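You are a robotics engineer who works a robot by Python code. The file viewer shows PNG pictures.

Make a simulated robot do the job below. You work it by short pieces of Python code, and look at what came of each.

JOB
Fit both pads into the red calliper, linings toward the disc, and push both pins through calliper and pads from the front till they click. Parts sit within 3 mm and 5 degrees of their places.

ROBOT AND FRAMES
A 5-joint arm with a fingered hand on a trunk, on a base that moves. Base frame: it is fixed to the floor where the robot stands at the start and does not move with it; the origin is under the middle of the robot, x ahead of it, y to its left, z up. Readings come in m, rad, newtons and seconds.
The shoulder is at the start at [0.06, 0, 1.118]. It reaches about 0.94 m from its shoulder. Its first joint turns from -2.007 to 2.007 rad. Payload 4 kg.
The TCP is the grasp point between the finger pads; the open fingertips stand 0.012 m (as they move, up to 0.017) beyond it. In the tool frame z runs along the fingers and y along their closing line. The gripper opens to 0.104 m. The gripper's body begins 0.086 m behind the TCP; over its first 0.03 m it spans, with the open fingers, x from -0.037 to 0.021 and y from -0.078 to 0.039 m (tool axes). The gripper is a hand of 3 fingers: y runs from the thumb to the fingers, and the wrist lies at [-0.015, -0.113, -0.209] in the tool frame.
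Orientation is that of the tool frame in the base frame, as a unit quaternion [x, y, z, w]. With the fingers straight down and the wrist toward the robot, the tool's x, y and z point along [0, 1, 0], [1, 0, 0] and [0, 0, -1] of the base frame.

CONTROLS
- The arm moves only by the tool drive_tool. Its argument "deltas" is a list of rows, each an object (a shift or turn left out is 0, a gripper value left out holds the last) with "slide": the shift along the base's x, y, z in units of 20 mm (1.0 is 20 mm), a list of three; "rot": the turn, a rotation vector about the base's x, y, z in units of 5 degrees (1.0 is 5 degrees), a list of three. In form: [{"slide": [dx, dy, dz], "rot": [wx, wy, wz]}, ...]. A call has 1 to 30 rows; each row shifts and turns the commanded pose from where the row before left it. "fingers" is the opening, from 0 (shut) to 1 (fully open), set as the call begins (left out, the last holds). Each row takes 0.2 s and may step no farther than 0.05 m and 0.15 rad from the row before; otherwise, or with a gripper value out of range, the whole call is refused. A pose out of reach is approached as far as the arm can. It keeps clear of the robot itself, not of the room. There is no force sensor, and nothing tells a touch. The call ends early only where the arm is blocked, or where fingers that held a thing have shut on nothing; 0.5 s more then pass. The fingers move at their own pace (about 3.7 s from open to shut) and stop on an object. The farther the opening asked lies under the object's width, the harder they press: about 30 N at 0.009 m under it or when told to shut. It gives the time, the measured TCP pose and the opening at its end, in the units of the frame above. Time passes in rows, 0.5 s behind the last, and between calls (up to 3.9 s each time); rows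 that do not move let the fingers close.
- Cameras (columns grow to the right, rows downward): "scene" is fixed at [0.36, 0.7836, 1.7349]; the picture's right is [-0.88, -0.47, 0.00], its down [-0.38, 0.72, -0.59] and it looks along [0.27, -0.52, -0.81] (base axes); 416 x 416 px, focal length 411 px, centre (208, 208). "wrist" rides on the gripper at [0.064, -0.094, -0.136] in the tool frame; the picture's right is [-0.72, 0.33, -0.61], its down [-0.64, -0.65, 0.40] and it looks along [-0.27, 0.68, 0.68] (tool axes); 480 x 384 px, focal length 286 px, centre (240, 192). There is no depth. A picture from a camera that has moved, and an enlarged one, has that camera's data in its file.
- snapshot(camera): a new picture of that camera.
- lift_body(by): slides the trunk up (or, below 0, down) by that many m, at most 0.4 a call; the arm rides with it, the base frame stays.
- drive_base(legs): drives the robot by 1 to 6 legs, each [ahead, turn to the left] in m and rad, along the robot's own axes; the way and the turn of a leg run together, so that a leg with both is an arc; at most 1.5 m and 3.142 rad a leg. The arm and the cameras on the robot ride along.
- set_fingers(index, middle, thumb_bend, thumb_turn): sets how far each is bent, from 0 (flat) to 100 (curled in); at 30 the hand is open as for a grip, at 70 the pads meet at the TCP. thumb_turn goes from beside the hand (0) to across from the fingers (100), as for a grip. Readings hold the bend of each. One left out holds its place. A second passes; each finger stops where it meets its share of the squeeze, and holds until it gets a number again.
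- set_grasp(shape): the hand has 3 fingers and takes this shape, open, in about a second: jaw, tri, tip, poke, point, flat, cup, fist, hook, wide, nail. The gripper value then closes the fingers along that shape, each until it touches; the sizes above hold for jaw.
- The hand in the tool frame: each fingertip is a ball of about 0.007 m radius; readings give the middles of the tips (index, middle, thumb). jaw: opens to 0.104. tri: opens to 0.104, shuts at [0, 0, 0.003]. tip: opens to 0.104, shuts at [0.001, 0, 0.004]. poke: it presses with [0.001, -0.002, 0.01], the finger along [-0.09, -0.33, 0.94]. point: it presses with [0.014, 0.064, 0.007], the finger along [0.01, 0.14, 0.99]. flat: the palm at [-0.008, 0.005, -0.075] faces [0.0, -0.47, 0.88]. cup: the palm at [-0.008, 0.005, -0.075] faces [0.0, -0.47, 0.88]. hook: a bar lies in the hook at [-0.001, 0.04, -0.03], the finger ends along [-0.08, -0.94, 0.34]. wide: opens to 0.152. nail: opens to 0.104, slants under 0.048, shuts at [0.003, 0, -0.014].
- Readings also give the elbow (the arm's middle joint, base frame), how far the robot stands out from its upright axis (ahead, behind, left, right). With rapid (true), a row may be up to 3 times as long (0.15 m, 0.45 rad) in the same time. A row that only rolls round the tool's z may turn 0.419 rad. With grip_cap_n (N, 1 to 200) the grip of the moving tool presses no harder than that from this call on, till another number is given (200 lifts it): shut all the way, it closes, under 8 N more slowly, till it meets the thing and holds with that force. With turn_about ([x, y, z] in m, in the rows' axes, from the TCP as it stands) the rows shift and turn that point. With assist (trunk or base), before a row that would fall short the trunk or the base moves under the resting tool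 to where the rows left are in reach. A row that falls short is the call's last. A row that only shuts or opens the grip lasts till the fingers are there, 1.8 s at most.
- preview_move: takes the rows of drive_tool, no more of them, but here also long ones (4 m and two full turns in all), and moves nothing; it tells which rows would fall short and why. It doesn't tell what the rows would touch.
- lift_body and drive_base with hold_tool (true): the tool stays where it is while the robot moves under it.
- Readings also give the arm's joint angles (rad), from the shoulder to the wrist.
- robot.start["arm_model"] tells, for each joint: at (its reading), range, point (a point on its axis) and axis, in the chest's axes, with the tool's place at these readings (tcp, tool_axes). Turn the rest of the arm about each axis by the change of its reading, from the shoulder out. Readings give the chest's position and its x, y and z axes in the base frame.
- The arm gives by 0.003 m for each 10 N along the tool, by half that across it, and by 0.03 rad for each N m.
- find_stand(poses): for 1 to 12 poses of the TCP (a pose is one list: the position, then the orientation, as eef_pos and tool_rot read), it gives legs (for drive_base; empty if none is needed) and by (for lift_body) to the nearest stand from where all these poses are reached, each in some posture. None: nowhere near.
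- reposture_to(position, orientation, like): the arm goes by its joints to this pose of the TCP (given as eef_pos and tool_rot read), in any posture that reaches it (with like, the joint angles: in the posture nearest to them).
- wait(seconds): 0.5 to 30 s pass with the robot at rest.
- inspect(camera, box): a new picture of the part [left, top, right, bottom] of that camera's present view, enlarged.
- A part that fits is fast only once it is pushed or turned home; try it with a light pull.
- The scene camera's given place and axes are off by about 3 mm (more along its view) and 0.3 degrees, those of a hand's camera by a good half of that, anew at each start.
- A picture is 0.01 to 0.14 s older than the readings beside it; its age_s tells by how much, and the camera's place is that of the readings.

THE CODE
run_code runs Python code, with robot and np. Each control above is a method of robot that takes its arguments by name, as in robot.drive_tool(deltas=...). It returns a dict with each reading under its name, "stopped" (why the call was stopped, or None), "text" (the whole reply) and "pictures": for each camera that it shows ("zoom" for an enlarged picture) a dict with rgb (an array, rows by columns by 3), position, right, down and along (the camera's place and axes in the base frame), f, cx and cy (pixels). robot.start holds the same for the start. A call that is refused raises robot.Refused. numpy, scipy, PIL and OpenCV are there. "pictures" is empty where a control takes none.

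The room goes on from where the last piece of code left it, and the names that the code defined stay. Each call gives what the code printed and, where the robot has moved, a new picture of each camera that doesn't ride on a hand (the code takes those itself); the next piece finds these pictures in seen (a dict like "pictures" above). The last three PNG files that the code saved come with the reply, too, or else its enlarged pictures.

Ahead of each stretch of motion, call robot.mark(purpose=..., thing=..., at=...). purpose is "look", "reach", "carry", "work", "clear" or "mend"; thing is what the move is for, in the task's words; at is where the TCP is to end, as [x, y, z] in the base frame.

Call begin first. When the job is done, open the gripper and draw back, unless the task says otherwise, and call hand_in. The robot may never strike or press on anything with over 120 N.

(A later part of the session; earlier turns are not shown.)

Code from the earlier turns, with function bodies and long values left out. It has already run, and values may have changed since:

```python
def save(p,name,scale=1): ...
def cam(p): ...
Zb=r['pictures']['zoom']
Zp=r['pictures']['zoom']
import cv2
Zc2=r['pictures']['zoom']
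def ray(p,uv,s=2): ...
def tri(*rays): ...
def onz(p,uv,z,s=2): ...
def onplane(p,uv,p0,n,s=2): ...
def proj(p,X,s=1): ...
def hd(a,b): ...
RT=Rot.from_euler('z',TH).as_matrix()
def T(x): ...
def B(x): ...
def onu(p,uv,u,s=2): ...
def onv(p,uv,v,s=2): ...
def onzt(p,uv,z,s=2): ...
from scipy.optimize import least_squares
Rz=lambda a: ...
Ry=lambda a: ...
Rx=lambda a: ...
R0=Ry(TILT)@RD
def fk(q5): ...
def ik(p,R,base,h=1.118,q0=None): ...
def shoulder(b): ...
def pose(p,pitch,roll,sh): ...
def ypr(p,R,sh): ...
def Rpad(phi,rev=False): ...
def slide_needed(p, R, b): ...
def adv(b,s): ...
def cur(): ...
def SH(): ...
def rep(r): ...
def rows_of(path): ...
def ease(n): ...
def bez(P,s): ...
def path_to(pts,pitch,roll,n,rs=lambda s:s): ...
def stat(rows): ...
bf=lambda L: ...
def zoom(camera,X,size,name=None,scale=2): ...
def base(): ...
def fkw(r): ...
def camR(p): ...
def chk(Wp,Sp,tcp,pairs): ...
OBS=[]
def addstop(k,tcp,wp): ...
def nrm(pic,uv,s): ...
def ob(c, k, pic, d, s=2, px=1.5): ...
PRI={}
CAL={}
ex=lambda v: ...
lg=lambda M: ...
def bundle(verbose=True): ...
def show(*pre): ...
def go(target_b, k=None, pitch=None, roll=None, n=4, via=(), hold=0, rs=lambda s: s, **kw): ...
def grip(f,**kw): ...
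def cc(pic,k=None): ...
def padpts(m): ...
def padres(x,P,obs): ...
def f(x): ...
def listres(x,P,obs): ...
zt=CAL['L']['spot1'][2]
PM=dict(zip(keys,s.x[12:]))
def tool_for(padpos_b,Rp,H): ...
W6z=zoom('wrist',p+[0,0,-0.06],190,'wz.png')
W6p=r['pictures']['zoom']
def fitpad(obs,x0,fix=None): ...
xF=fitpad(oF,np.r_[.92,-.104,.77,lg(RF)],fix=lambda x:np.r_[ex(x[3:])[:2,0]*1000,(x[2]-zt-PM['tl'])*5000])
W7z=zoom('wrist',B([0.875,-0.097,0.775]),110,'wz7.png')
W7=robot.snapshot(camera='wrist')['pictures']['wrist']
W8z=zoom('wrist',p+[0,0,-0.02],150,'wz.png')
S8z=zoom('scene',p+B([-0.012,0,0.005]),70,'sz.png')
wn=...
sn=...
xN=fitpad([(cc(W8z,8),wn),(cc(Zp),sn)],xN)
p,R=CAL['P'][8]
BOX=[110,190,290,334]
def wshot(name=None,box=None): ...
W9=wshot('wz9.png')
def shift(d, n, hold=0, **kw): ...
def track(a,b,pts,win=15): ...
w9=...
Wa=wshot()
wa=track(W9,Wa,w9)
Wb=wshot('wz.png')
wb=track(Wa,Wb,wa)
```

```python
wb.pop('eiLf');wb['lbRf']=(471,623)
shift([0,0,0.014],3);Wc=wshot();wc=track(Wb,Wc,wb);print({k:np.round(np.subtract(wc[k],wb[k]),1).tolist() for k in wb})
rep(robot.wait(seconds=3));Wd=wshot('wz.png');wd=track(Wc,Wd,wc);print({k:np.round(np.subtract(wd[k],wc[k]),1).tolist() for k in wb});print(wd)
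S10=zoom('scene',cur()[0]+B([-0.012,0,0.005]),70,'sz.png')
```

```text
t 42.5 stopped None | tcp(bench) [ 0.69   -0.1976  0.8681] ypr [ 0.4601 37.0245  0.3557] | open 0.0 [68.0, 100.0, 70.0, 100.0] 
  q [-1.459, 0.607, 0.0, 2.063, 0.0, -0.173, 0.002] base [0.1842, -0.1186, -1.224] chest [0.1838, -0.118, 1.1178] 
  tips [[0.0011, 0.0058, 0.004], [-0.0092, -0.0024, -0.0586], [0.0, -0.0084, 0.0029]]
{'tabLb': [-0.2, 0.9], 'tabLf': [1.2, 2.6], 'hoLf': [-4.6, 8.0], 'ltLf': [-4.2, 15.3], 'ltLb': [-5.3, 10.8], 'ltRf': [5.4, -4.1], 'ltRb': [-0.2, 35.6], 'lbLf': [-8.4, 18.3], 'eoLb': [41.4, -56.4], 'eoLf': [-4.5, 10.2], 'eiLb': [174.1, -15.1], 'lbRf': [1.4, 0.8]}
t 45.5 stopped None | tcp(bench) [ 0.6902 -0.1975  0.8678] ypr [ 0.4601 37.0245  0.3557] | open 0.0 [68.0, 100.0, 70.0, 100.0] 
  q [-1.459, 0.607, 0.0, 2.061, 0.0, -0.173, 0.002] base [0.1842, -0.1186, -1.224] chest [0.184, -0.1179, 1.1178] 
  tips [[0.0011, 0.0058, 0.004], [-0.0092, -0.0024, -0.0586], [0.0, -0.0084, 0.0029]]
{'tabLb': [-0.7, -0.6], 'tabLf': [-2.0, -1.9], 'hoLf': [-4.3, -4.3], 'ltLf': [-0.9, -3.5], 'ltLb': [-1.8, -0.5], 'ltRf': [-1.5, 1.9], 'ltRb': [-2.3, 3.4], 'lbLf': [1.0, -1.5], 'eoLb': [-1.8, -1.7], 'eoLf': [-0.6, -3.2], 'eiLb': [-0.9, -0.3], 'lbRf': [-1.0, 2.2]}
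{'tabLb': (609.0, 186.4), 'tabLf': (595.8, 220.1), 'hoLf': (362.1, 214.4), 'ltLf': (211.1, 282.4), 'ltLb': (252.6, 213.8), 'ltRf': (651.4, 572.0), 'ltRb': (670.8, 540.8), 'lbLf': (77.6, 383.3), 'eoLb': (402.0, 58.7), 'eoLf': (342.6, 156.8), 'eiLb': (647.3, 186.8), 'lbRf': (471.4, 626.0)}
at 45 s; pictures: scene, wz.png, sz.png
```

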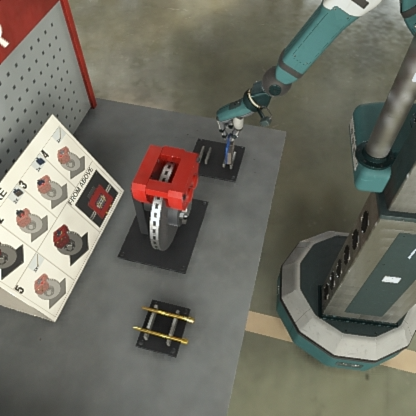

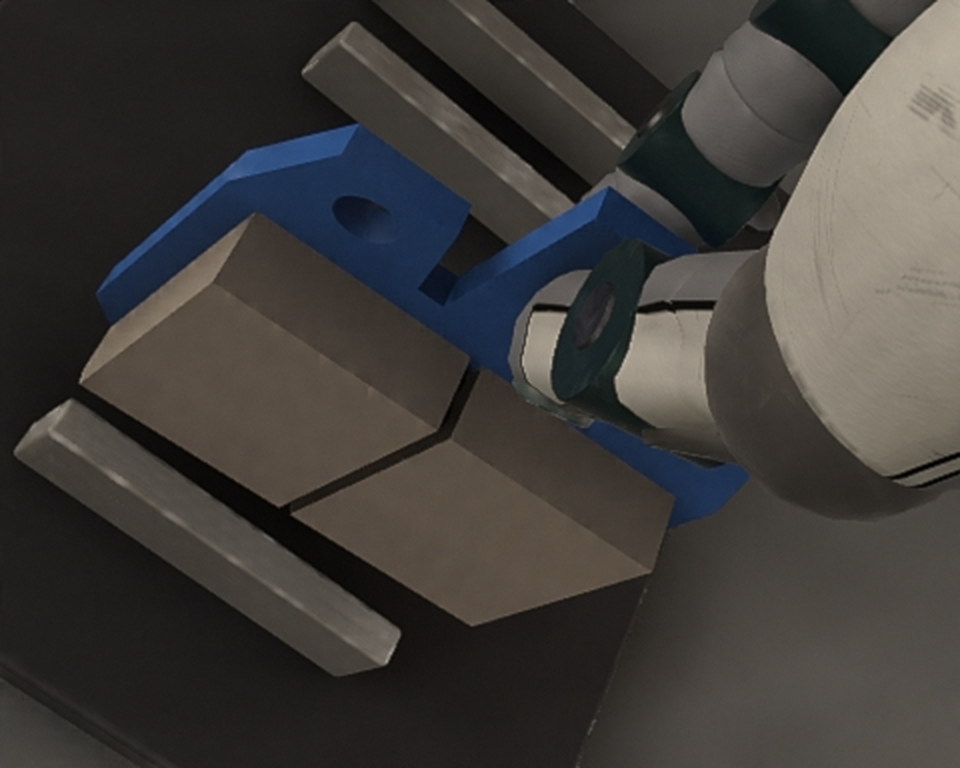

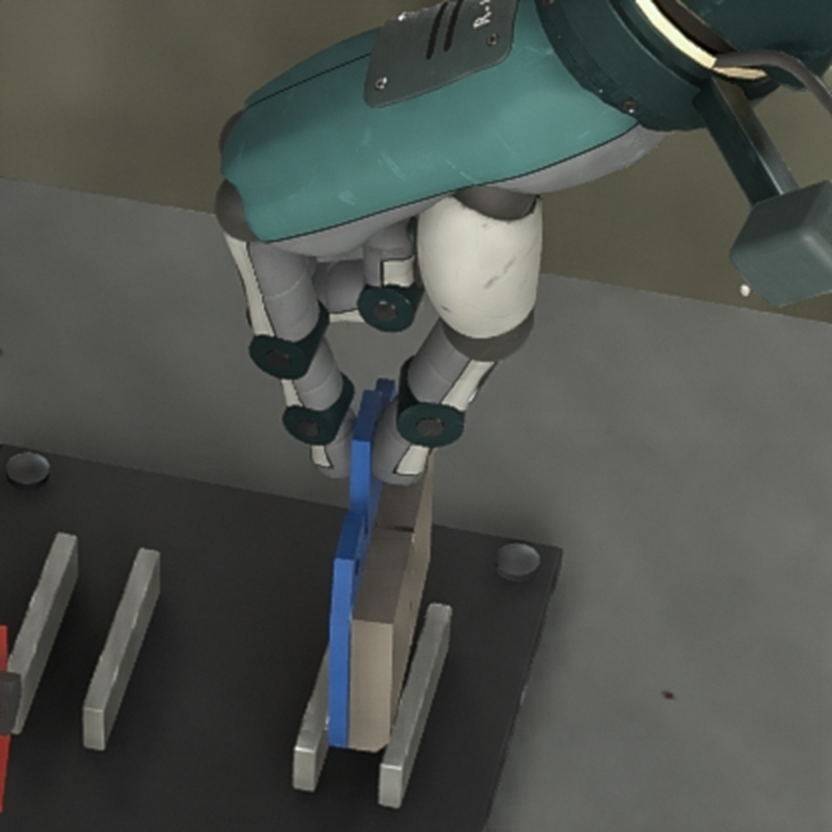

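```python
addstop(10,Wd['tcp'],Wd);ob('s',10,S10,{'t:led':(745,290)},px=1)
ob('w',10,Wd,{'rail1':(302,72),'rail2':(15,452),'rail3':(337,676)},px=2);ob('w',8,W8z,{'rail1':(251,117),'rail3':(287,700)},px=2)
ob('s',0,S8z,{'rail1':(103,738),'rail2':(399,795)},px=2)
PRI['rail3']=(B([0.671,-0.226,0.768]),np.array([.005,.005,.0005]))
bundle()
wd=dict(tabLb=(610,186),tabLf=(596,220),hoLf=(363,218),ltLf=(211,283),ltLb=(254,212),ltRf=(652,572),ltRb=(675,496),lbLf=(78,383),lbRf=(471,626),eoLb=(358,124),eoLf=(343,156),eiLb=(472,205))
sd=dict(tabLb=(353,439),tabLf=(370,441),eiLb=(347,511),eiLf=(364,513),eoLb=(335,557),eoLf=(353,559),ltLb=(351,620),ltLf=(391,624),lbLf=(390,743))
x10=fitpad([(cc(Wd,10),wd),(cc(S10),sd)],xN+[0,0,.02,0,0,0])
def inhand(x,k):
    p,R=CAL['P'][k];return R.T@(B(x[:3])-p),R.T@RT@ex(x[3:6])
HP=inhand(x10,10);print(HP,T(CAL['P'][10][0]))
CY=np.radians(-0.27)
ph,Rh=tool_for([0.8005,0.0931,1.135],RT@Rz(CY),HP)
b=base();sl=slide_needed(ph,Rh,b);bb=adv(b,sl);y,pi,ro=ypr(ph,Rh,shoulder(bb));print(sl,np.degrees([y,pi,ro]),ik(ph,Rh,bb),T(cur()[0]+np.r_[(bb-b)[:2],0]))
```

```text
cost 42.648954027350484 scene [-0.0001 -0.0035 -0.0022] [-0.0127 -0.1038 -0.1812] mount [-0.0038 -0.0007  0.0018] [ 0.165  -0.0476 -0.0154]
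pad [ 0.688  -0.1955  0.8773] [-0.3604  1.6711  3.1585] rms 1.28
  cam 0 hoLf [3.8393 0.9727]
(array([ 0.0013, -0.0021, -0.0097]), array([[ 0.0519,  0.9986,  0.0087],
       [ 0.9982, -0.0522,  0.0287],
       [ 0.0291,  0.0071, -0.9996]])) [ 0.6901 -0.1968  0.8676]
-0.3265458051839209 [10.7199 38.65    0.7915] (array([-1.4073,  0.5549,  1.2782,  0.6342,  0.0139]), np.float64(1.41748704402337e-05)) [0.6519 0.1268 0.8678]
at 45 s; pictures: none, as the robot has not moved
```

```python
go([0.667,-0.197,0.877],10,pitch=pi,roll=ro,via=[[0.688,-0.197,0.877]],n=4)
rep(robot.drive_base(legs=[[float(sl),0]]))
print('needed',slide_needed(ph,Rh,base()))
W11=wshot('wz.png');W11f=robot.snapshot(camera='wrist')['pictures']['wrist'];save(W11f,'w.png',2)
```

```text
rows 4 max step 0.010014417065076343 max rot 0.009856099169592467
t 46.7 stopped None | tcp(bench) [ 0.6672 -0.1982  0.8764] ypr [ 0.316  38.2797  0.5968] | open 0.0 [68.0, 100.0, 70.0, 100.0] 
  q [-1.459, 0.545, 0.0, 2.161, 0.0, -0.234, 0.01] base [0.1842, -0.1186, -1.224] chest [0.1841, -0.1178, 1.1178] 
  tips [[0.0011, 0.0058, 0.004], [-0.0092, -0.0024, -0.0586], [0.0, -0.0084, 0.0029]]
t 48.9 stopped None | tcp(bench) [0.6293 0.1228 0.8772] ypr [ 0.1948 38.2795  0.5017] | open 0.0 [68.0, 100.0, 70.0, 100.0] 
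  q [-1.457, 0.545, 0.0, 2.161, 0.0, -0.232, 0.009] base [0.0697, 0.1849, -1.222] chest [0.0721, 0.1864, 1.1183] 
  tips [[0.0011, 0.0058, 0.004], [-0.0092, -0.0024, -0.0586], [0.0, -0.0084, 0.0029]]
needed -0.0024076940266829967
at 49 s; pictures: scene, wz.png, w.png
```

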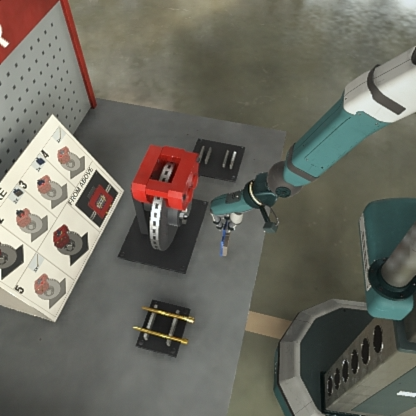

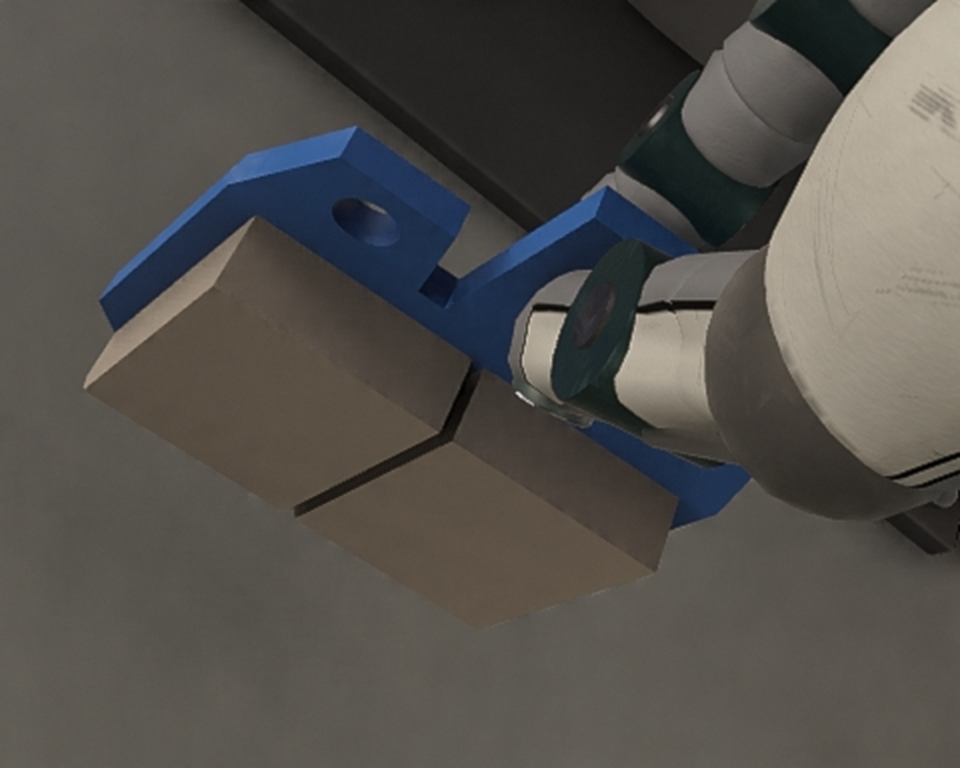

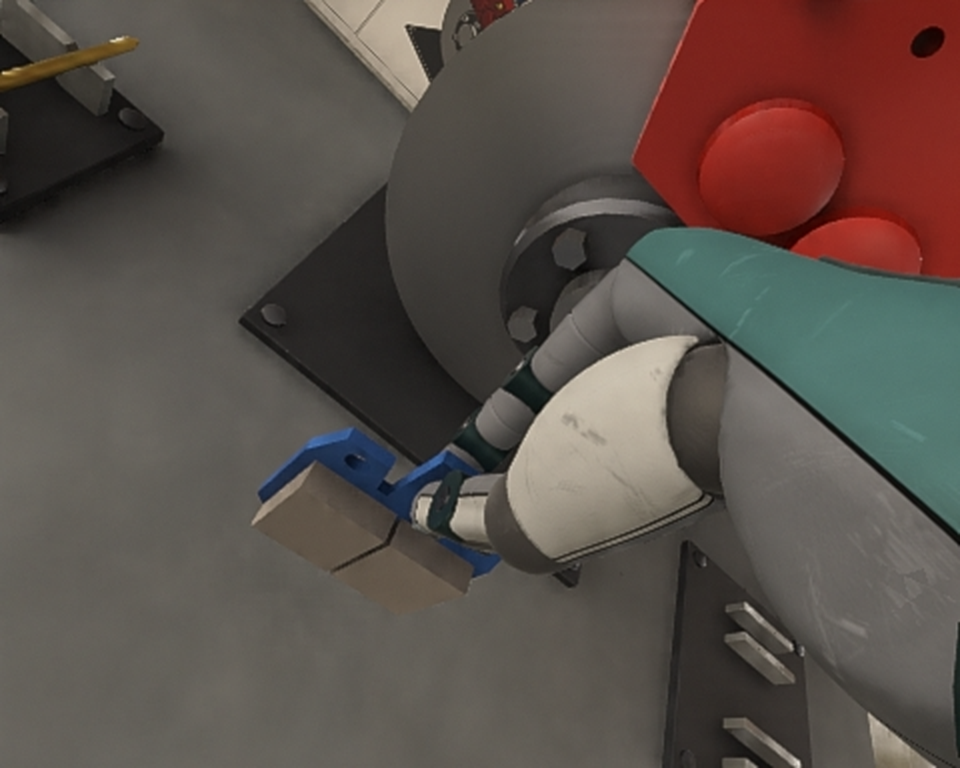

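```python
W11h=wshot(box=[380,0,480,80]);S11=zoom('scene',cur()[0]+cur()[1]@CAL['L']['t:led']*0.35,90)
via=[[0.635,0.112,1.08],[0.66,0.10,1.19],[0.8026,0.092,1.16]];tg=[0.8026,0.092,1.114]
for s_ in np.linspace(0,1,11):print(bez([T(cur()[0])]+via+[tg],s_))
go(tg,pitch=pi,roll=ro,via=via,n=20)
p,R=cur()
W12=wshot('wz.png',box=[70,190,290,366])
S12=zoom('scene',p+B([-0.01,0,-0.06]),70,'sz.png',2.5)
S12h=zoom('scene',p+R@CAL['L']['t:led'],70,'sh.png')
```

```text
[0.6293 0.1228 0.8772]
[0.6331 0.1184 0.9526]
[0.641  0.114  1.0159]
[0.6543 0.1097 1.0667]
[0.6729 0.1057 1.1049]
[0.6964 0.1019 1.1307]
[0.7231 0.0986 1.1449]
[0.7508 0.0959 1.1486]
[0.7761 0.0938 1.1433]
[0.795  0.0925 1.131 ]
[0.8026 0.092  1.114 ]
rows 20 max step 0.03934016255977461 max rot 0.005725866484247618
t 53.3 stopped None | tcp(bench) [0.804  0.0912 1.1127] ypr [-2.5114 38.665   0.4307] | open 0.0 [68.0, 100.0, 70.0, 100.0] 
  q [-1.41, 0.565, 0.0, 1.295, 0.0, 0.607, 0.01] base [0.0698, 0.1847, -1.222] chest [0.0716, 0.1867, 1.1176] 
  tips [[0.0011, 0.0058, 0.004], [-0.0092, -0.0024, -0.0586], [0.0, -0.0084, 0.0029]]
at 53 s; pictures: scene, wz.png, sz.png, sh.png
```

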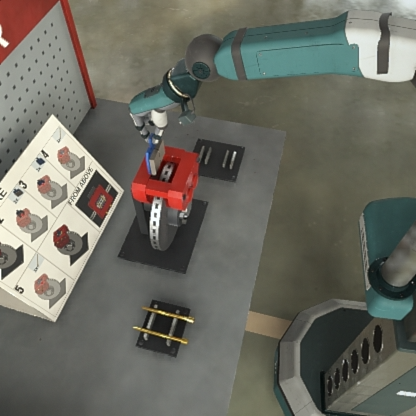

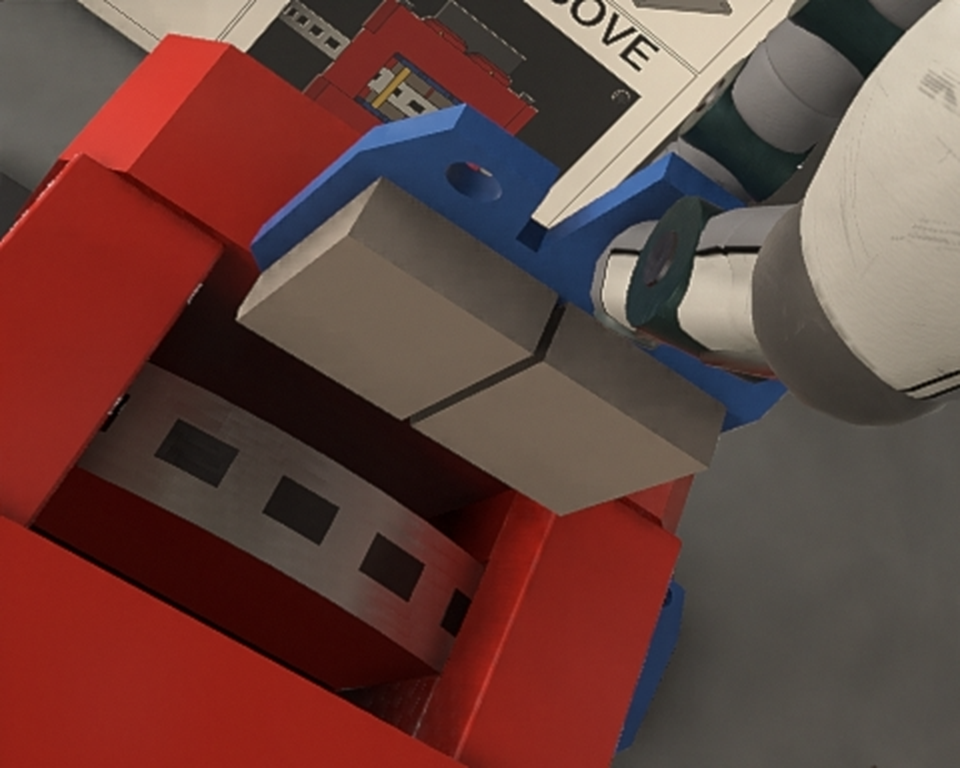

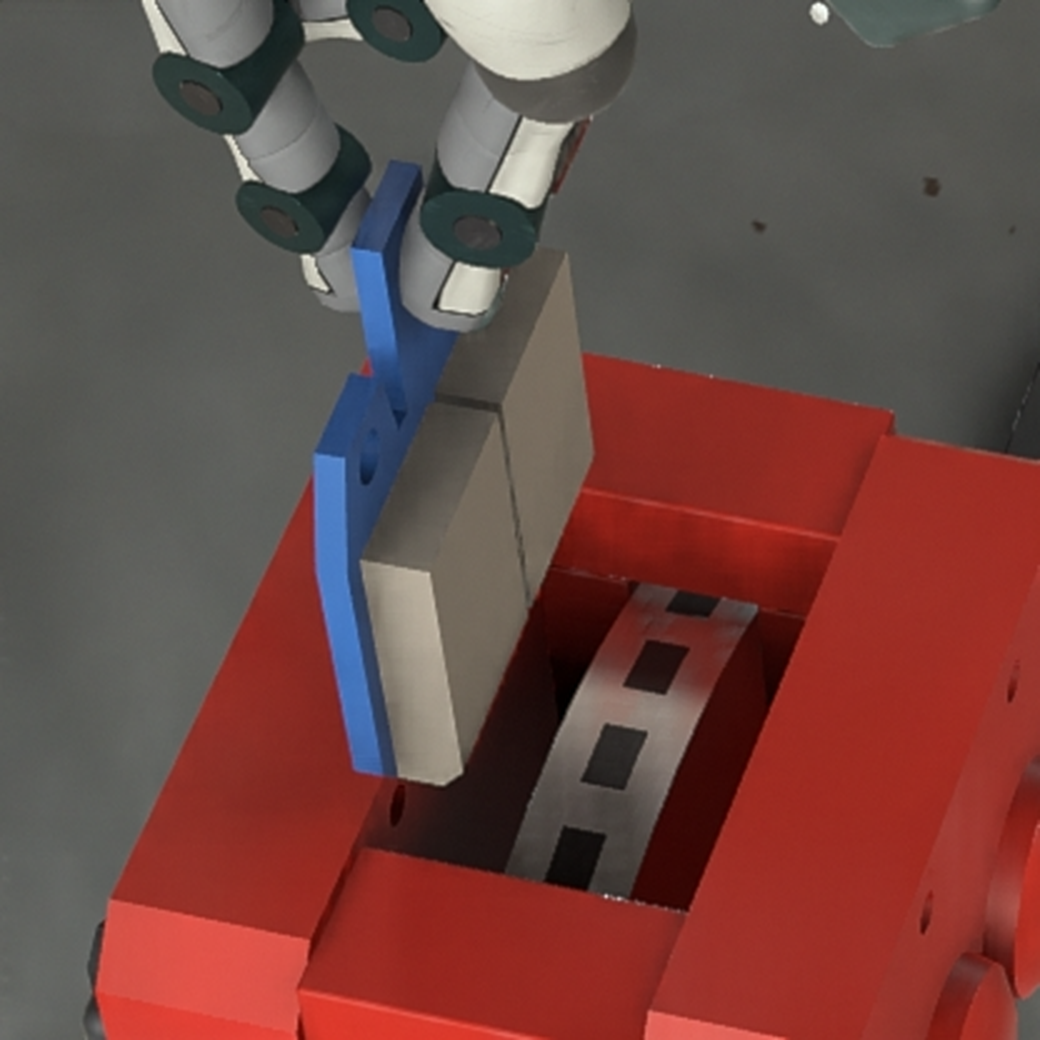

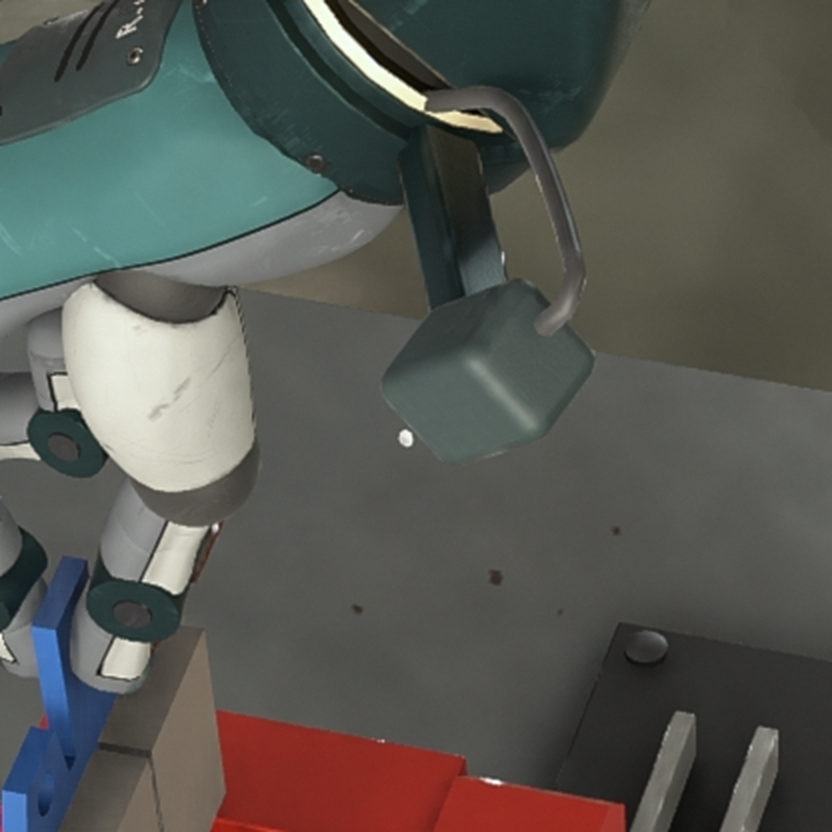

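```python
addstop(12,W12['tcp'],W12);ob('s',12,S12h,{'t:led':(405.5,438)},px=1)
ob('w',12,W12,{'c_bbL':(231,44),'c_bfL':(125,171),'c_brL':(221,246),'c_brR':(515,489),'c_boL':(79,154),'c_boR':(680,542),'c_vent0':(300.5,509.5),'c_ventL':(196,452),'c_ventR':(392,567)},px=1.5)
ob('s',0,S12,{'c_vent0':(613.5,757),'c_ventR':(656.5,667),'c_boL':(301,990)},s=2.5,px=1.5)
ob('s',0,Zc2,{'c_boR':(508,86)},s=2.5,px=2)
ob('w',6,W6z,{'c_vent0':(244,538.5),'c_ventL':(158,479.5),'c_ventR':(319,595.5),'c_boL':(80,214),'c_boR':(579,596)},px=1.5)
PRI['c_ventL']=(B([0.779,0.113,0.996]),0.01)
bundle();show('c_')
w12=dict(tabLb=(673,152),tabLf=(662,180),hoLf=(474,181),ltLf=(348,234),ltLb=(383,177),ltRf=(709,466),ltRb=(727,405),lbLf=(236,317),lbRf=(560,516),eoLb=(466,103),eoLf=(454,130),eiLb=(560,170))
s12=dict(tabLb=(354,248),tabLf=(383,251),tabRb=(390,161),tabRf=(419,164),eiLb=(349,375),eiLf=(377,378),eoLb=(315,452),eoLf=(344,457),ltLb=(362,559),ltLf=(430,571),ltRf=(567,254),lbLf=(464,772),lbRf=(595,458),hoLf=(369,457))
sc=lambda d,k=.8:{n:(u*k,v*k) for n,(u,v) in d.items()}
x12=fitpad([(cc(W12,12),w12),(cc(S12),sc(s12))],[.80,.093,1.12,0,0,0])
Rp=ex(x12[3:]);print('bottom back corners',[x12[:3]+Rp@np.array([PM['tb'],g*.033,-.086]) for g in (1,-1)],'lining',[x12[:3]+Rp@np.array([-PM['tl'],g*.033,-.081]) for g in (1,-1)])
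zd=CAL['L']['c_vent0'][2];print('disc edges',[onzt(cc(S12),uv,zd,2.5) for uv in [(552,746),(675,768)]])
print('wall edge',[onzt(cc(Zc2),uv,1.0272,2.5) for uv in [(235,672),(491,106),(577,743),(812,167)]])
HP=inhand(x12,12);print(HP,T(CAL['P'][12][0]))
```

```text
cost 136.63102940461798 scene [ 0.0002 -0.0042 -0.0013] [ 0.0482 -0.1026 -0.2087] mount [-0.0038 -0.0007  0.0017] [ 0.1752 -0.0435 -0.0422]
 outlier ('w', 12, 'c_brR') [35.3689 -9.2009]
c_bbL [0.8378 0.153  1.0279]
c_bbR [0.8373 0.0324 1.0274]
c_bfL [0.8064 0.153  1.0277]
c_bfR [0.8059 0.0319 1.0269]
c_boL [0.8054 0.1608 1.0255]
c_boR [0.8053 0.0252 1.025 ]
c_brL [0.8055 0.1326 1.0258]
c_brR [0.8044 0.0538 1.0252]
c_hbL [0.8062 0.1168 1.0177]
c_hbR [0.8058 0.0689 1.0176]
c_vent0 [0.7798 0.0929 1.0091]
c_ventL [0.7807 0.1136 1.0046]
c_ventR [0.7796 0.0721 1.0077]
pad [0.8017 0.0931 1.1218] [-0.0679  0.6601  0.6527] rms 1.39
  cam 1 tabLb [-3.8429 -1.1523]
  cam 1 tabLf [-3.2544  0.392 ]
  cam 1 lbRf [-0.9917 -3.6835]
bottom back corners [array([0.8047, 0.126 , 1.0357]), array([0.8055, 0.06  , 1.0358])] lining [array([0.7901, 0.1259, 1.0409]), array([0.7908, 0.0599, 1.041 ])]
disc edges [array([0.7899, 0.0931, 1.0091]), array([0.7699, 0.0927, 1.0091])]
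wall edge [array([0.8066, 0.1526, 1.0272]), array([0.8056, 0.0322, 1.0272]), array([0.7532, 0.153 , 1.0272]), array([0.7521, 0.0325, 1.0272])]
(array([ 0.0011, -0.0019, -0.0093]), array([[ 0.0602,  0.9982,  0.0071],
       [ 0.9974, -0.0605,  0.0395],
       [ 0.0399,  0.0048, -0.9992]])) [0.8038 0.0919 1.1126]
at 53 s; pictures: none, as the robot has not moved
```

```python
OBS[:]=[o for o in OBS if o[:3]!=('w',12,'c_brR')];bundle()
x12=fitpad([(cc(W12,12),w12),(cc(S12),sc(s12))],x12);HP=inhand(x12,12)
we=np.array([onzt(cc(Zc2),uv,1.0274,2.5) for uv in [(235,672),(491,106),(577,743),(812,167)]]);UC=we[:,0].mean();print(we,UC);show('c_br','c_hb','c_vent0')
CY=np.radians(-0.35)
def best(padpos_b,Rp,H,w=(0.6,1,1)):
    sh=SH();mid=np.array([0,0,-.06]);tm=B(padpos_b)+Rp@mid;p,R=tool_for(padpos_b,Rp,H);_,pi,ro=ypr(p,R,sh)
    s=least_squares(lambda x:T(lg(pose(p,x[0],x[1],sh)@H[1]@Rp.T))*w,[pi,ro]);R=pose(p,*s.x,sh)
    p=tm-R@(H[0]+H[1]@mid);print('best',T(p),np.degrees(s.x),'left over',np.degrees(s.fun/w));return T(p),s.x[0],s.x[1]
VC=(T(CAL['L']['c_brL'])[1]+T(CAL['L']['c_brR'])[1]+T(CAL['L']['c_hbL'])[1]+T(CAL['L']['c_hbR'])[1])/4
tp,pi,ro=best([UC+0.0212,VC,1.085],RT@Rz(CY),HP)
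go(tp,12,pitch=pi,roll=ro,via=[tp+[0,0,.034],tp+[0,0,.025]],n=8,rs=lambda s:min(1,s/0.3))
p,R=cur()
W13=wshot('wz.png',box=[70,190,290,366])
S13=zoom('scene',B([0.79,0.093,1.05]),70,'sz.png',2.5)
```

```text
cost 50.58030164476557 scene [ 0.0002 -0.0042 -0.0014] [ 0.043  -0.1054 -0.2081] mount [-0.0038 -0.0007  0.0017] [ 0.1716 -0.032  -0.0243]
pad [0.8017 0.0931 1.1218] [-0.0162  0.6817  0.6558] rms 1.26
  cam 1 tabLb [-3.5282 -0.9054]
  cam 1 lbRf [-0.672 -3.015]
[[0.8065 0.1528 1.0274]
 [0.8056 0.0324 1.0274]
 [0.7532 0.1532 1.0274]
 [0.752  0.0327 1.0274]] 0.7793243040082914
c_brL [0.8054 0.1327 1.0259]
c_brR [0.8049 0.0537 1.0255]
c_hbL [0.8062 0.1169 1.0178]
c_hbR [0.8057 0.0691 1.0178]
c_vent0 [0.7797 0.093  1.0093]
best [0.8026 0.0914 1.0757] [39.2593  1.5326] left over [ 0.5859 -0.0086  0.1619]
rows 8 max step 0.00881636900342158 max rot 0.010188445381473092
t 55.2 stopped None | tcp(bench) [0.8018 0.0925 1.0762] ypr [-2.4748 39.227   1.6331] | open 0.0 [68.0, 100.0, 70.0, 100.0] 
  q [-1.408, 0.579, 0.0, 1.382, 0.0, 0.494, 0.028] base [0.0698, 0.1847, -1.222] chest [0.0717, 0.1866, 1.1176] 
  tips [[0.0011, 0.0058, 0.004], [-0.0092, -0.0024, -0.0586], [0.0, -0.0084, 0.0029]]
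at 55 s; pictures: scene, wz.png, sz.png
```

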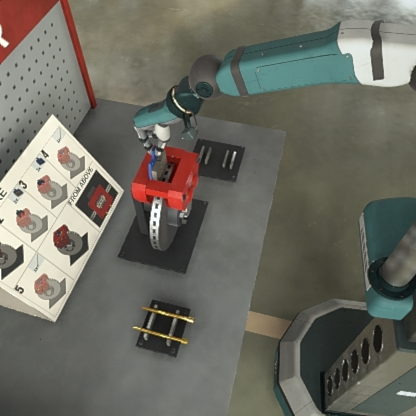

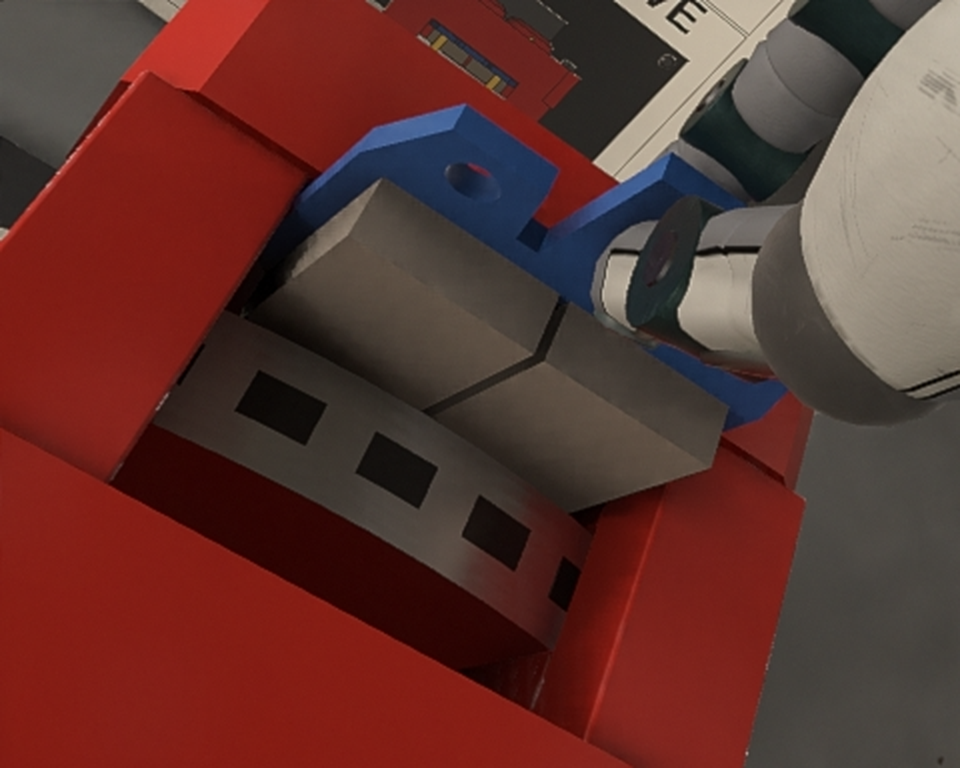

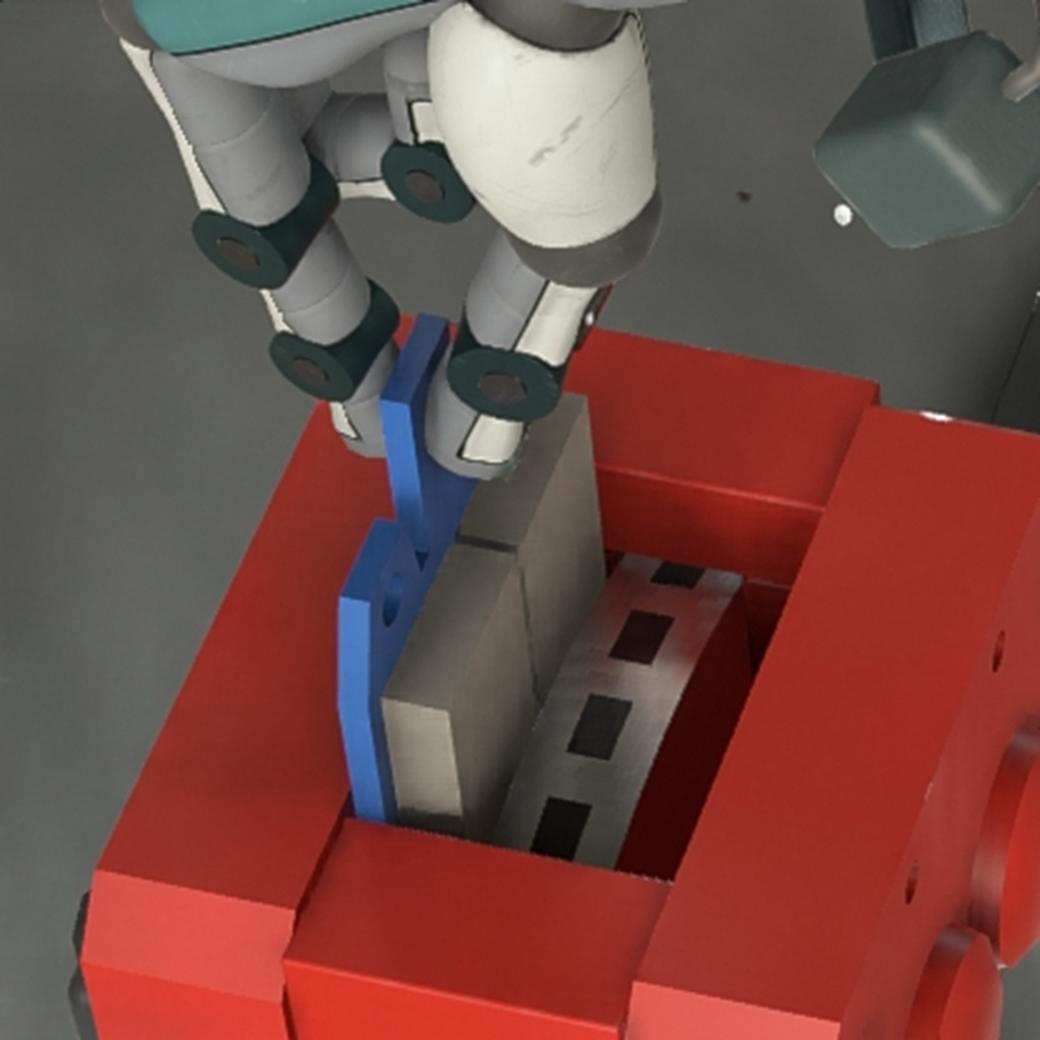

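```python
rep(robot.drive_tool(deltas=[{'slide':[0,0,-d/0.02]} for d in np.diff(ease(6))*0.036]))
W14=wshot('wz.png',box=[70,190,290,366])
S14=zoom('scene',B([0.79,0.093,1.05]),70,'sz.png',2.5)
```

```text
t 56.7 stopped None | tcp(bench) [0.802  0.0909 1.0407] ypr [-2.6471 39.2266  1.4996] | open 0.0 [68.0, 100.0, 70.0, 100.0] 
  q [-1.407, 0.62, 0.0, 1.422, 0.0, 0.412, 0.026] base [0.0698, 0.1847, -1.222] chest [0.0716, 0.1867, 1.1176] 
  tips [[0.0011, 0.0058, 0.004], [-0.0092, -0.0024, -0.0586], [0.0, -0.0084, 0.0029]]
at 57 s; pictures: scene, wz.png, sz.png
```

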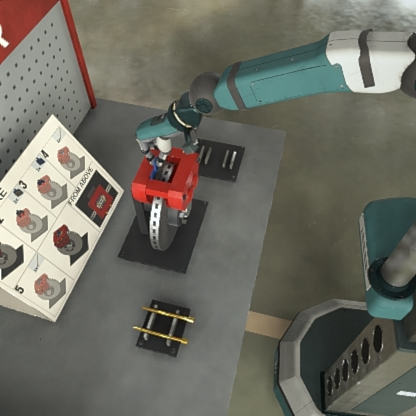

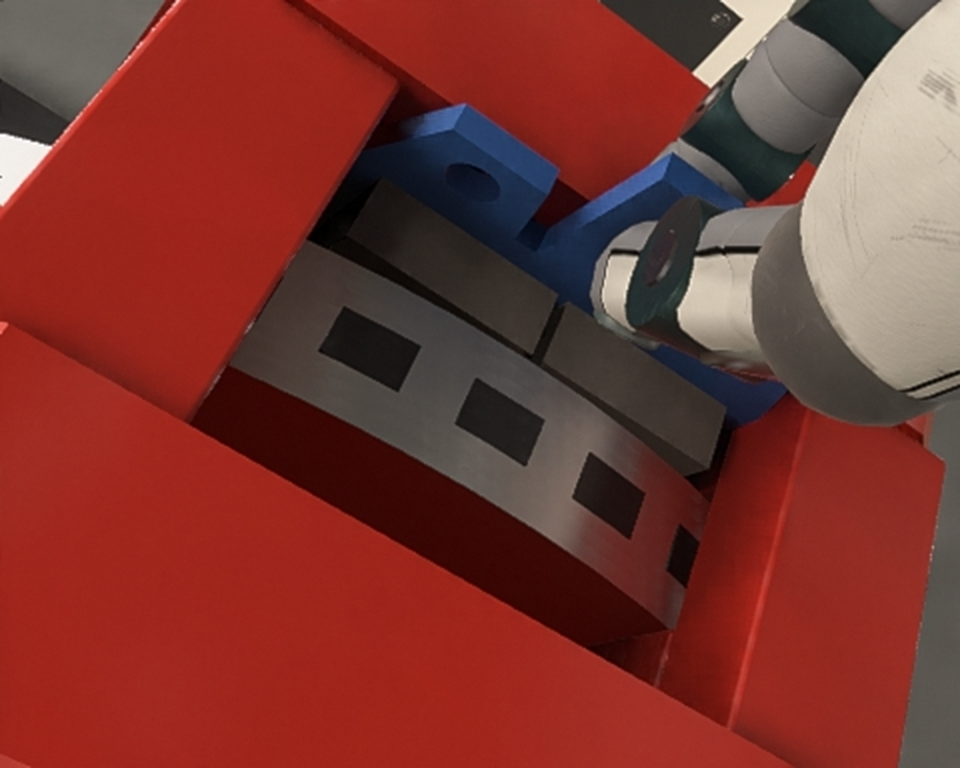

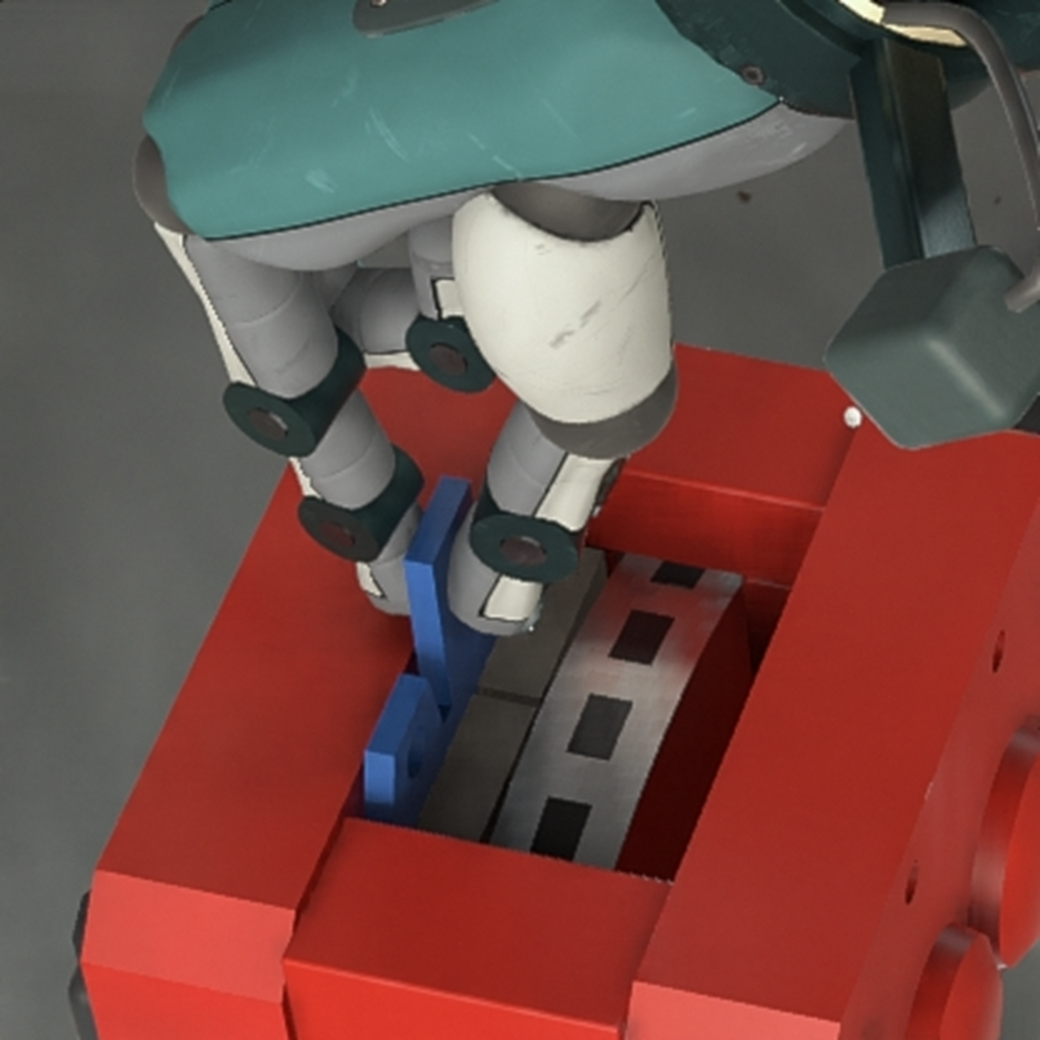

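```python
robot.mark(purpose='clear',thing='rear pad',at=B([0.80,0.09,1.09]).tolist())
grip(0.2)
W15=wshot('wz.png',box=[70,190,290,366])
S15=zoom('scene',B([0.79,0.093,1.05]),70,'sz.png',2.5)
```

```text
t 58.2 stopped None | tcp(bench) [0.8017 0.0911 1.0399] ypr [-2.6332 39.2267  1.5103] | open 0.021 [61.0, 95.0, 63.0, 100.0] 
  q [-1.408, 0.62, 0.0, 1.426, 0.0, 0.412, 0.028] base [0.0698, 0.1847, -1.222] chest [0.0715, 0.1867, 1.1176] 
  tips [[0.0002, 0.0182, 0.0035], [-0.0075, -0.0037, -0.0496], [-0.0002, -0.0174, 0.0031]]
at 58 s; pictures: scene, wz.png, sz.png
```

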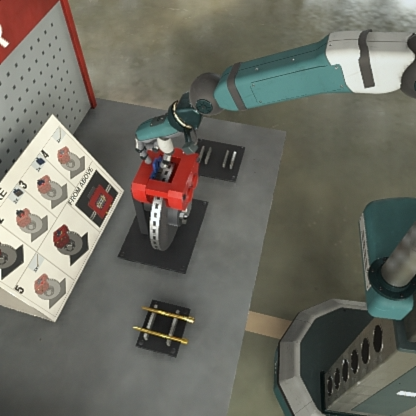

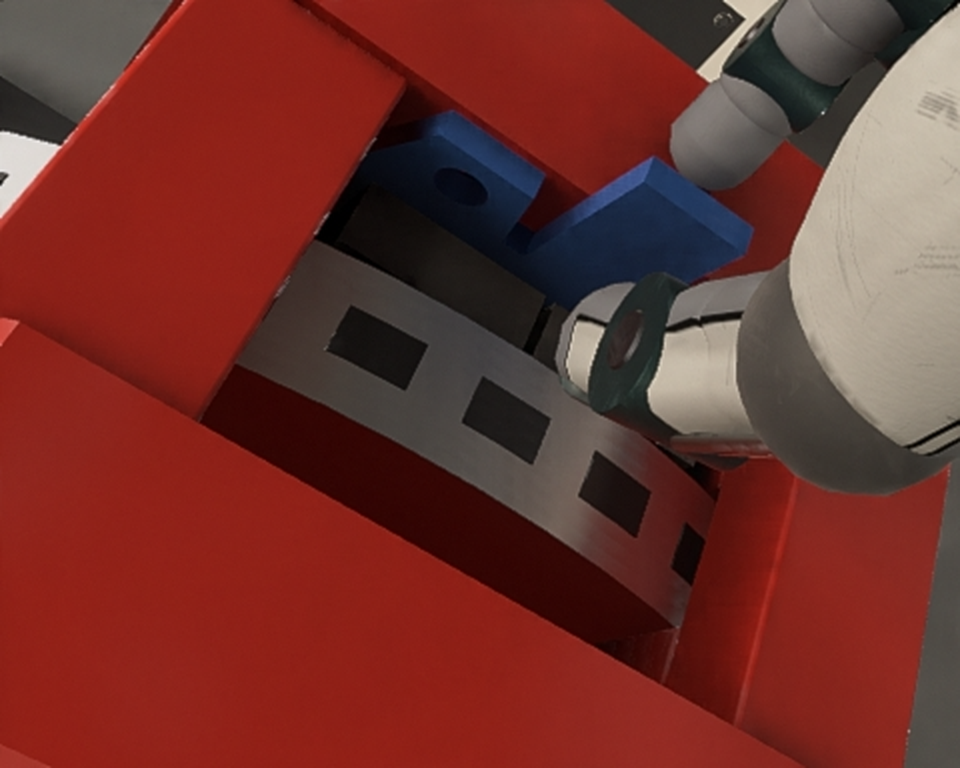

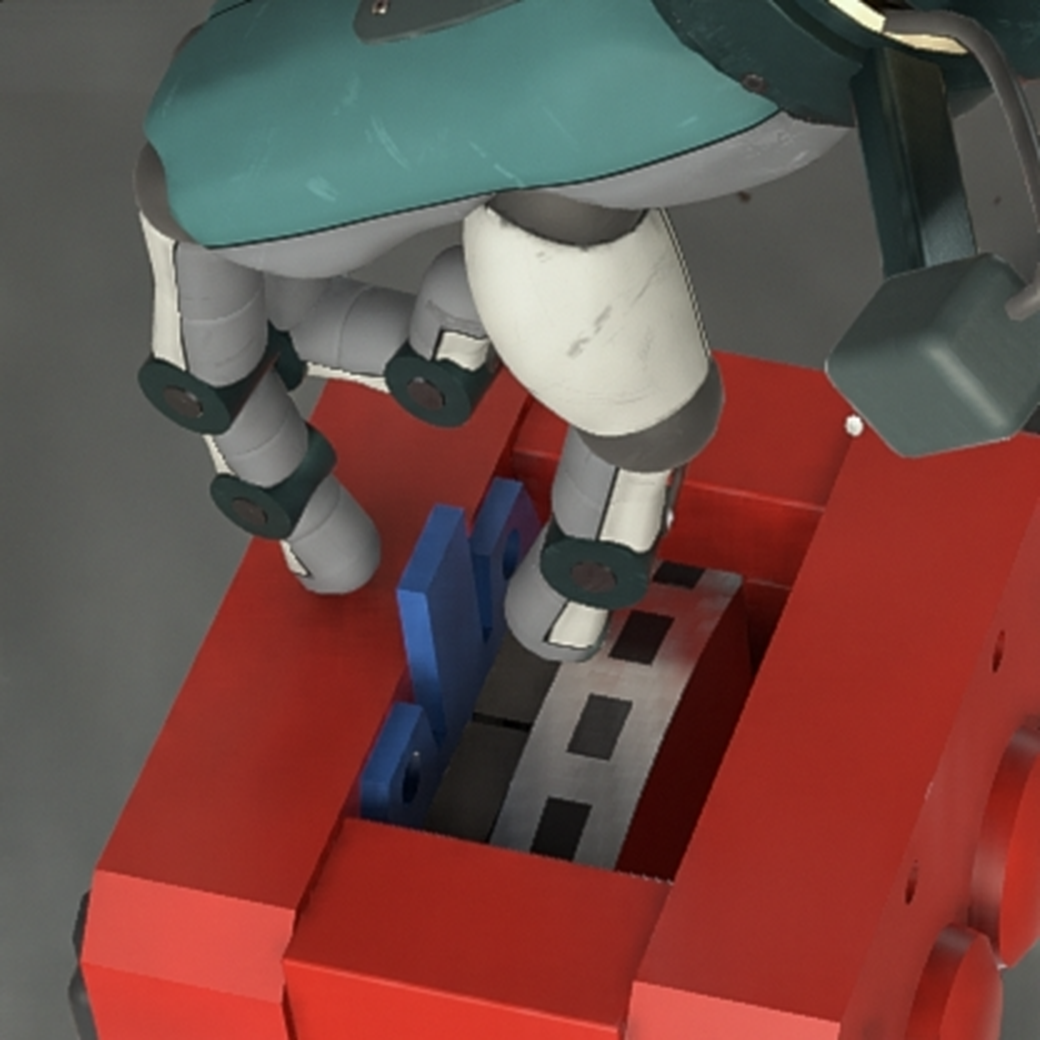

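```python
addstop(15,W15['tcp'],W15);ob('s',15,S15,{'t:led':(853.5,425.5)},s=2.5,px=1.2)
ob('w',15,W15,{'c_vent0':(506,420),'c_ventL':(379,347.5),'c_ventR':(615,493.5),'c_brL':(406,79)},px=2)
bundle()
x15=fitpad([(cc(W15,15),dict(tabLb=(655,156),tabLf=(644,183),tabRb=(753,228),tabRf=(745,256),hoLf=(460,187),eoLb=(452,110),eiLb=(545,175))),(cc(S15),sc(dict(tabLb=(398,587),tabLf=(426,592),tabRb=(435,504),tabRf=(463,508),eiLb=(393,702),eiLf=(420,705),eoRb=(494,478),eoRf=(519,482),hoLf=(412,778),hoRf=(511,554))))],[.801,.093,1.044,0,0,0])
print('holes',[x15[:3]+ex(x15[3:])@padpts(PM)[n] for n in ('hoLb','hoRb')]);show('c_hb')
c7=cc(W7z,W7z['tcp'])
oF=[(cc(W6p,6),dict(tabLb=(663,142),hoLb=(641,353),eiLb=(636,274),eoLb=(701,345))),(c7,dict(tabLb=(632,256),tabRb=(577,200),hoLb=(584.5,382.5),hoRb=(426,225),eiLb=(590,332),eoLb=(640,383),eiRb=(485,230),eoRb=(433,176)))]
xF=fitpad(oF,xF,fix=lambda x:np.r_[ex(x[3:])[:2,0]*1000,(x[2]-zt-PM['tl'])*5000]);RF=ex(xF[3:]);print(RF)
for uv in [(117,392),(363,627),(125,356),(410,621)]:
    q=onzt(c7,uv,zt+.0147);print(q,RF.T@(q-xF[:3]))
c7f=cc(W7,W7z['tcp'])
print('board foot',onzt(c7f,(112,378),zt),onzt(c7f,(258,273),zt),'top',T(tri(ray(c7f,(356,101)),ray(cc(Zb),(199,15)))[0]),'wall',onzt(c7f,(480,425),zt),'cal plate',onzt(c7f,(61,452),zt+.008),'rack',onzt(c7f,(72,636),zt+.008))
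```

```text
cost 54.03680535896637 scene [ 0.0005 -0.0044 -0.0013] [ 0.0569 -0.1028 -0.2243] mount [-0.0038 -0.0007  0.0017] [ 0.1748 -0.0053 -0.0266]
pad [0.8013 0.093  1.0443] [ 0.342  -0.0969  0.1266] rms 1.01
holes [array([0.8056, 0.1172, 1.0187]), array([0.8058, 0.0691, 1.0185])]
c_hbL [0.8061 0.117  1.0181]
c_hbR [0.8056 0.0692 1.0181]
pad [ 0.9209 -0.104   0.7705] [123.0303  -8.8058 123.0228] rms 1.13
[[ 0.0001 -0.1425  0.9898]
 [ 0.     -0.9898 -0.1425]
 [ 1.      0.0001 -0.0001]]
[ 0.8404 -0.0593  0.7746] [ 0.004  -0.0328 -0.0861]
[ 0.831  -0.1246  0.7746] [ 0.004   0.0332 -0.086 ]
[ 0.8462 -0.0552  0.7746] [ 0.004  -0.0377 -0.0809]
[ 0.8364 -0.1307  0.7746] [ 0.004   0.0384 -0.0798]
board foot [ 0.9687 -0.0046  0.7599] [ 1.1594 -0.0087  0.7599] top [ 1.1147 -0.011   1.0269] wall [ 1.2186 -0.319   0.7599] cal plate [ 0.8962 -0.0265  0.7679] rack [ 0.8068 -0.1238  0.7679]
at 58 s; pictures: none, as the robot has not moved
```

```python
dF=RF[:,2].copy();dF[2]=0;dF/=np.linalg.norm(dF);YF=np.arctan2(dF[1],dF[0])
def RF_at(pitch): return RT@Rz(YF)@Ry(-pitch)@R0
def arc(b,L,t): return np.array([b[0]+L/t*(np.sin(b[2]+t)-np.sin(b[2])),b[1]-L/t*(np.cos(b[2]+t)-np.cos(b[2])),b[2]+t])
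b=base();nF=np.array([-dF[1],dF[0],0])
def fa(x):
    s=T(np.r_[shoulder(arc(b,*x)),0]);return [s[0]-0.315,(s-xF[:3])@nF+0.0151]
xa=least_squares(fa,[0.22,1.3]).x;bb=arc(b,*xa);print(xa,T(np.r_[bb[:2],0]),np.degrees(bb[2])-13.35,T(np.r_[shoulder(bb),0]))
for pt,pc in [(xF[:3]-dF*.009+[0,0,.01],10),(xF[:3]-dF*.035+[0,0,.06],-8)]:print(ik(B(pt),RF_at(np.radians(pc)),bb))
tg=[0.72,-0.08,1.02]
robot.mark(purpose='clear',thing='rear pad',at=B(tg).tolist())
go(tg,15,pitch=0,roll=np.radians(-7),via=[[0.802,0.091,1.12],[0.77,0.05,1.12],[0.72,-0.06,1.10]],n=15,rs=lambda s:np.clip((s-.12)/.88,0,1))
robot.mark(purpose='mend',thing='fallen pad',at=B(xF[:3]).tolist())
rep(robot.drive_base(legs=[[float(xa[0]),float(xa[1])]],hold_tool=True))
s_=T(np.r_[SH(),0]);print('shoulder',s_,'off line',(s_-xF[:3])@nF+0.0151)
W16=robot.snapshot(camera='wrist')['pictures']['wrist'];save(W16,'w.png',2)
```

```text
[0.2428 1.1307] [ 0.2581 -0.0131  0.    ] -18.409776584844334 [ 0.315  -0.0321  0.    ]
(array([-0.1785,  1.0867,  1.2699,  0.6106,  0.0002]), np.float64(1.597841236484008e-05))
(array([-0.1785,  1.1535,  0.9962,  1.1317,  0.0002]), np.float64(8.685088552019533e-06))
rows 15 max step 0.02744500161992352 max rot 0.07281436914541678
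t 61.7 stopped None | tcp(bench) [ 0.72   -0.0792  1.0226] ypr [-18.0832   0.2417  -6.6293] | open 0.0214 [61.0, 93.0, 63.0, 100.0] 
  q [-1.136, 1.005, 0.0, 0.7, 0.0, 1.431, -0.117] base [0.0698, 0.1847, -1.222] chest [0.0714, 0.1866, 1.1176] 
  tips [[0.0002, 0.0182, 0.0035], [-0.0089, -0.0038, -0.0481], [-0.0002, -0.0174, 0.0031]]
t 71.3 stopped None | tcp(bench) [ 0.717  -0.0794  1.0234] ypr [-8.9161 -0.0244  2.4353] | open 0.0214 [61.0, 93.0, 63.0, 100.0] 
  q [-0.166, 0.284, 0.0, 1.908, 0.0, 0.949, 0.038] base [0.2504, 0.0481, -0.094] chest [0.2529, 0.0464, 1.1176] 
  tips [[0.0002, 0.0182, 0.0035], [-0.0089, -0.0038, -0.0481], [-0.0002, -0.0174, 0.0031]]
shoulder [ 0.3136 -0.0325  0.    ] off line -0.0005622246546238812
at 71 s; pictures: scene, w.png
```

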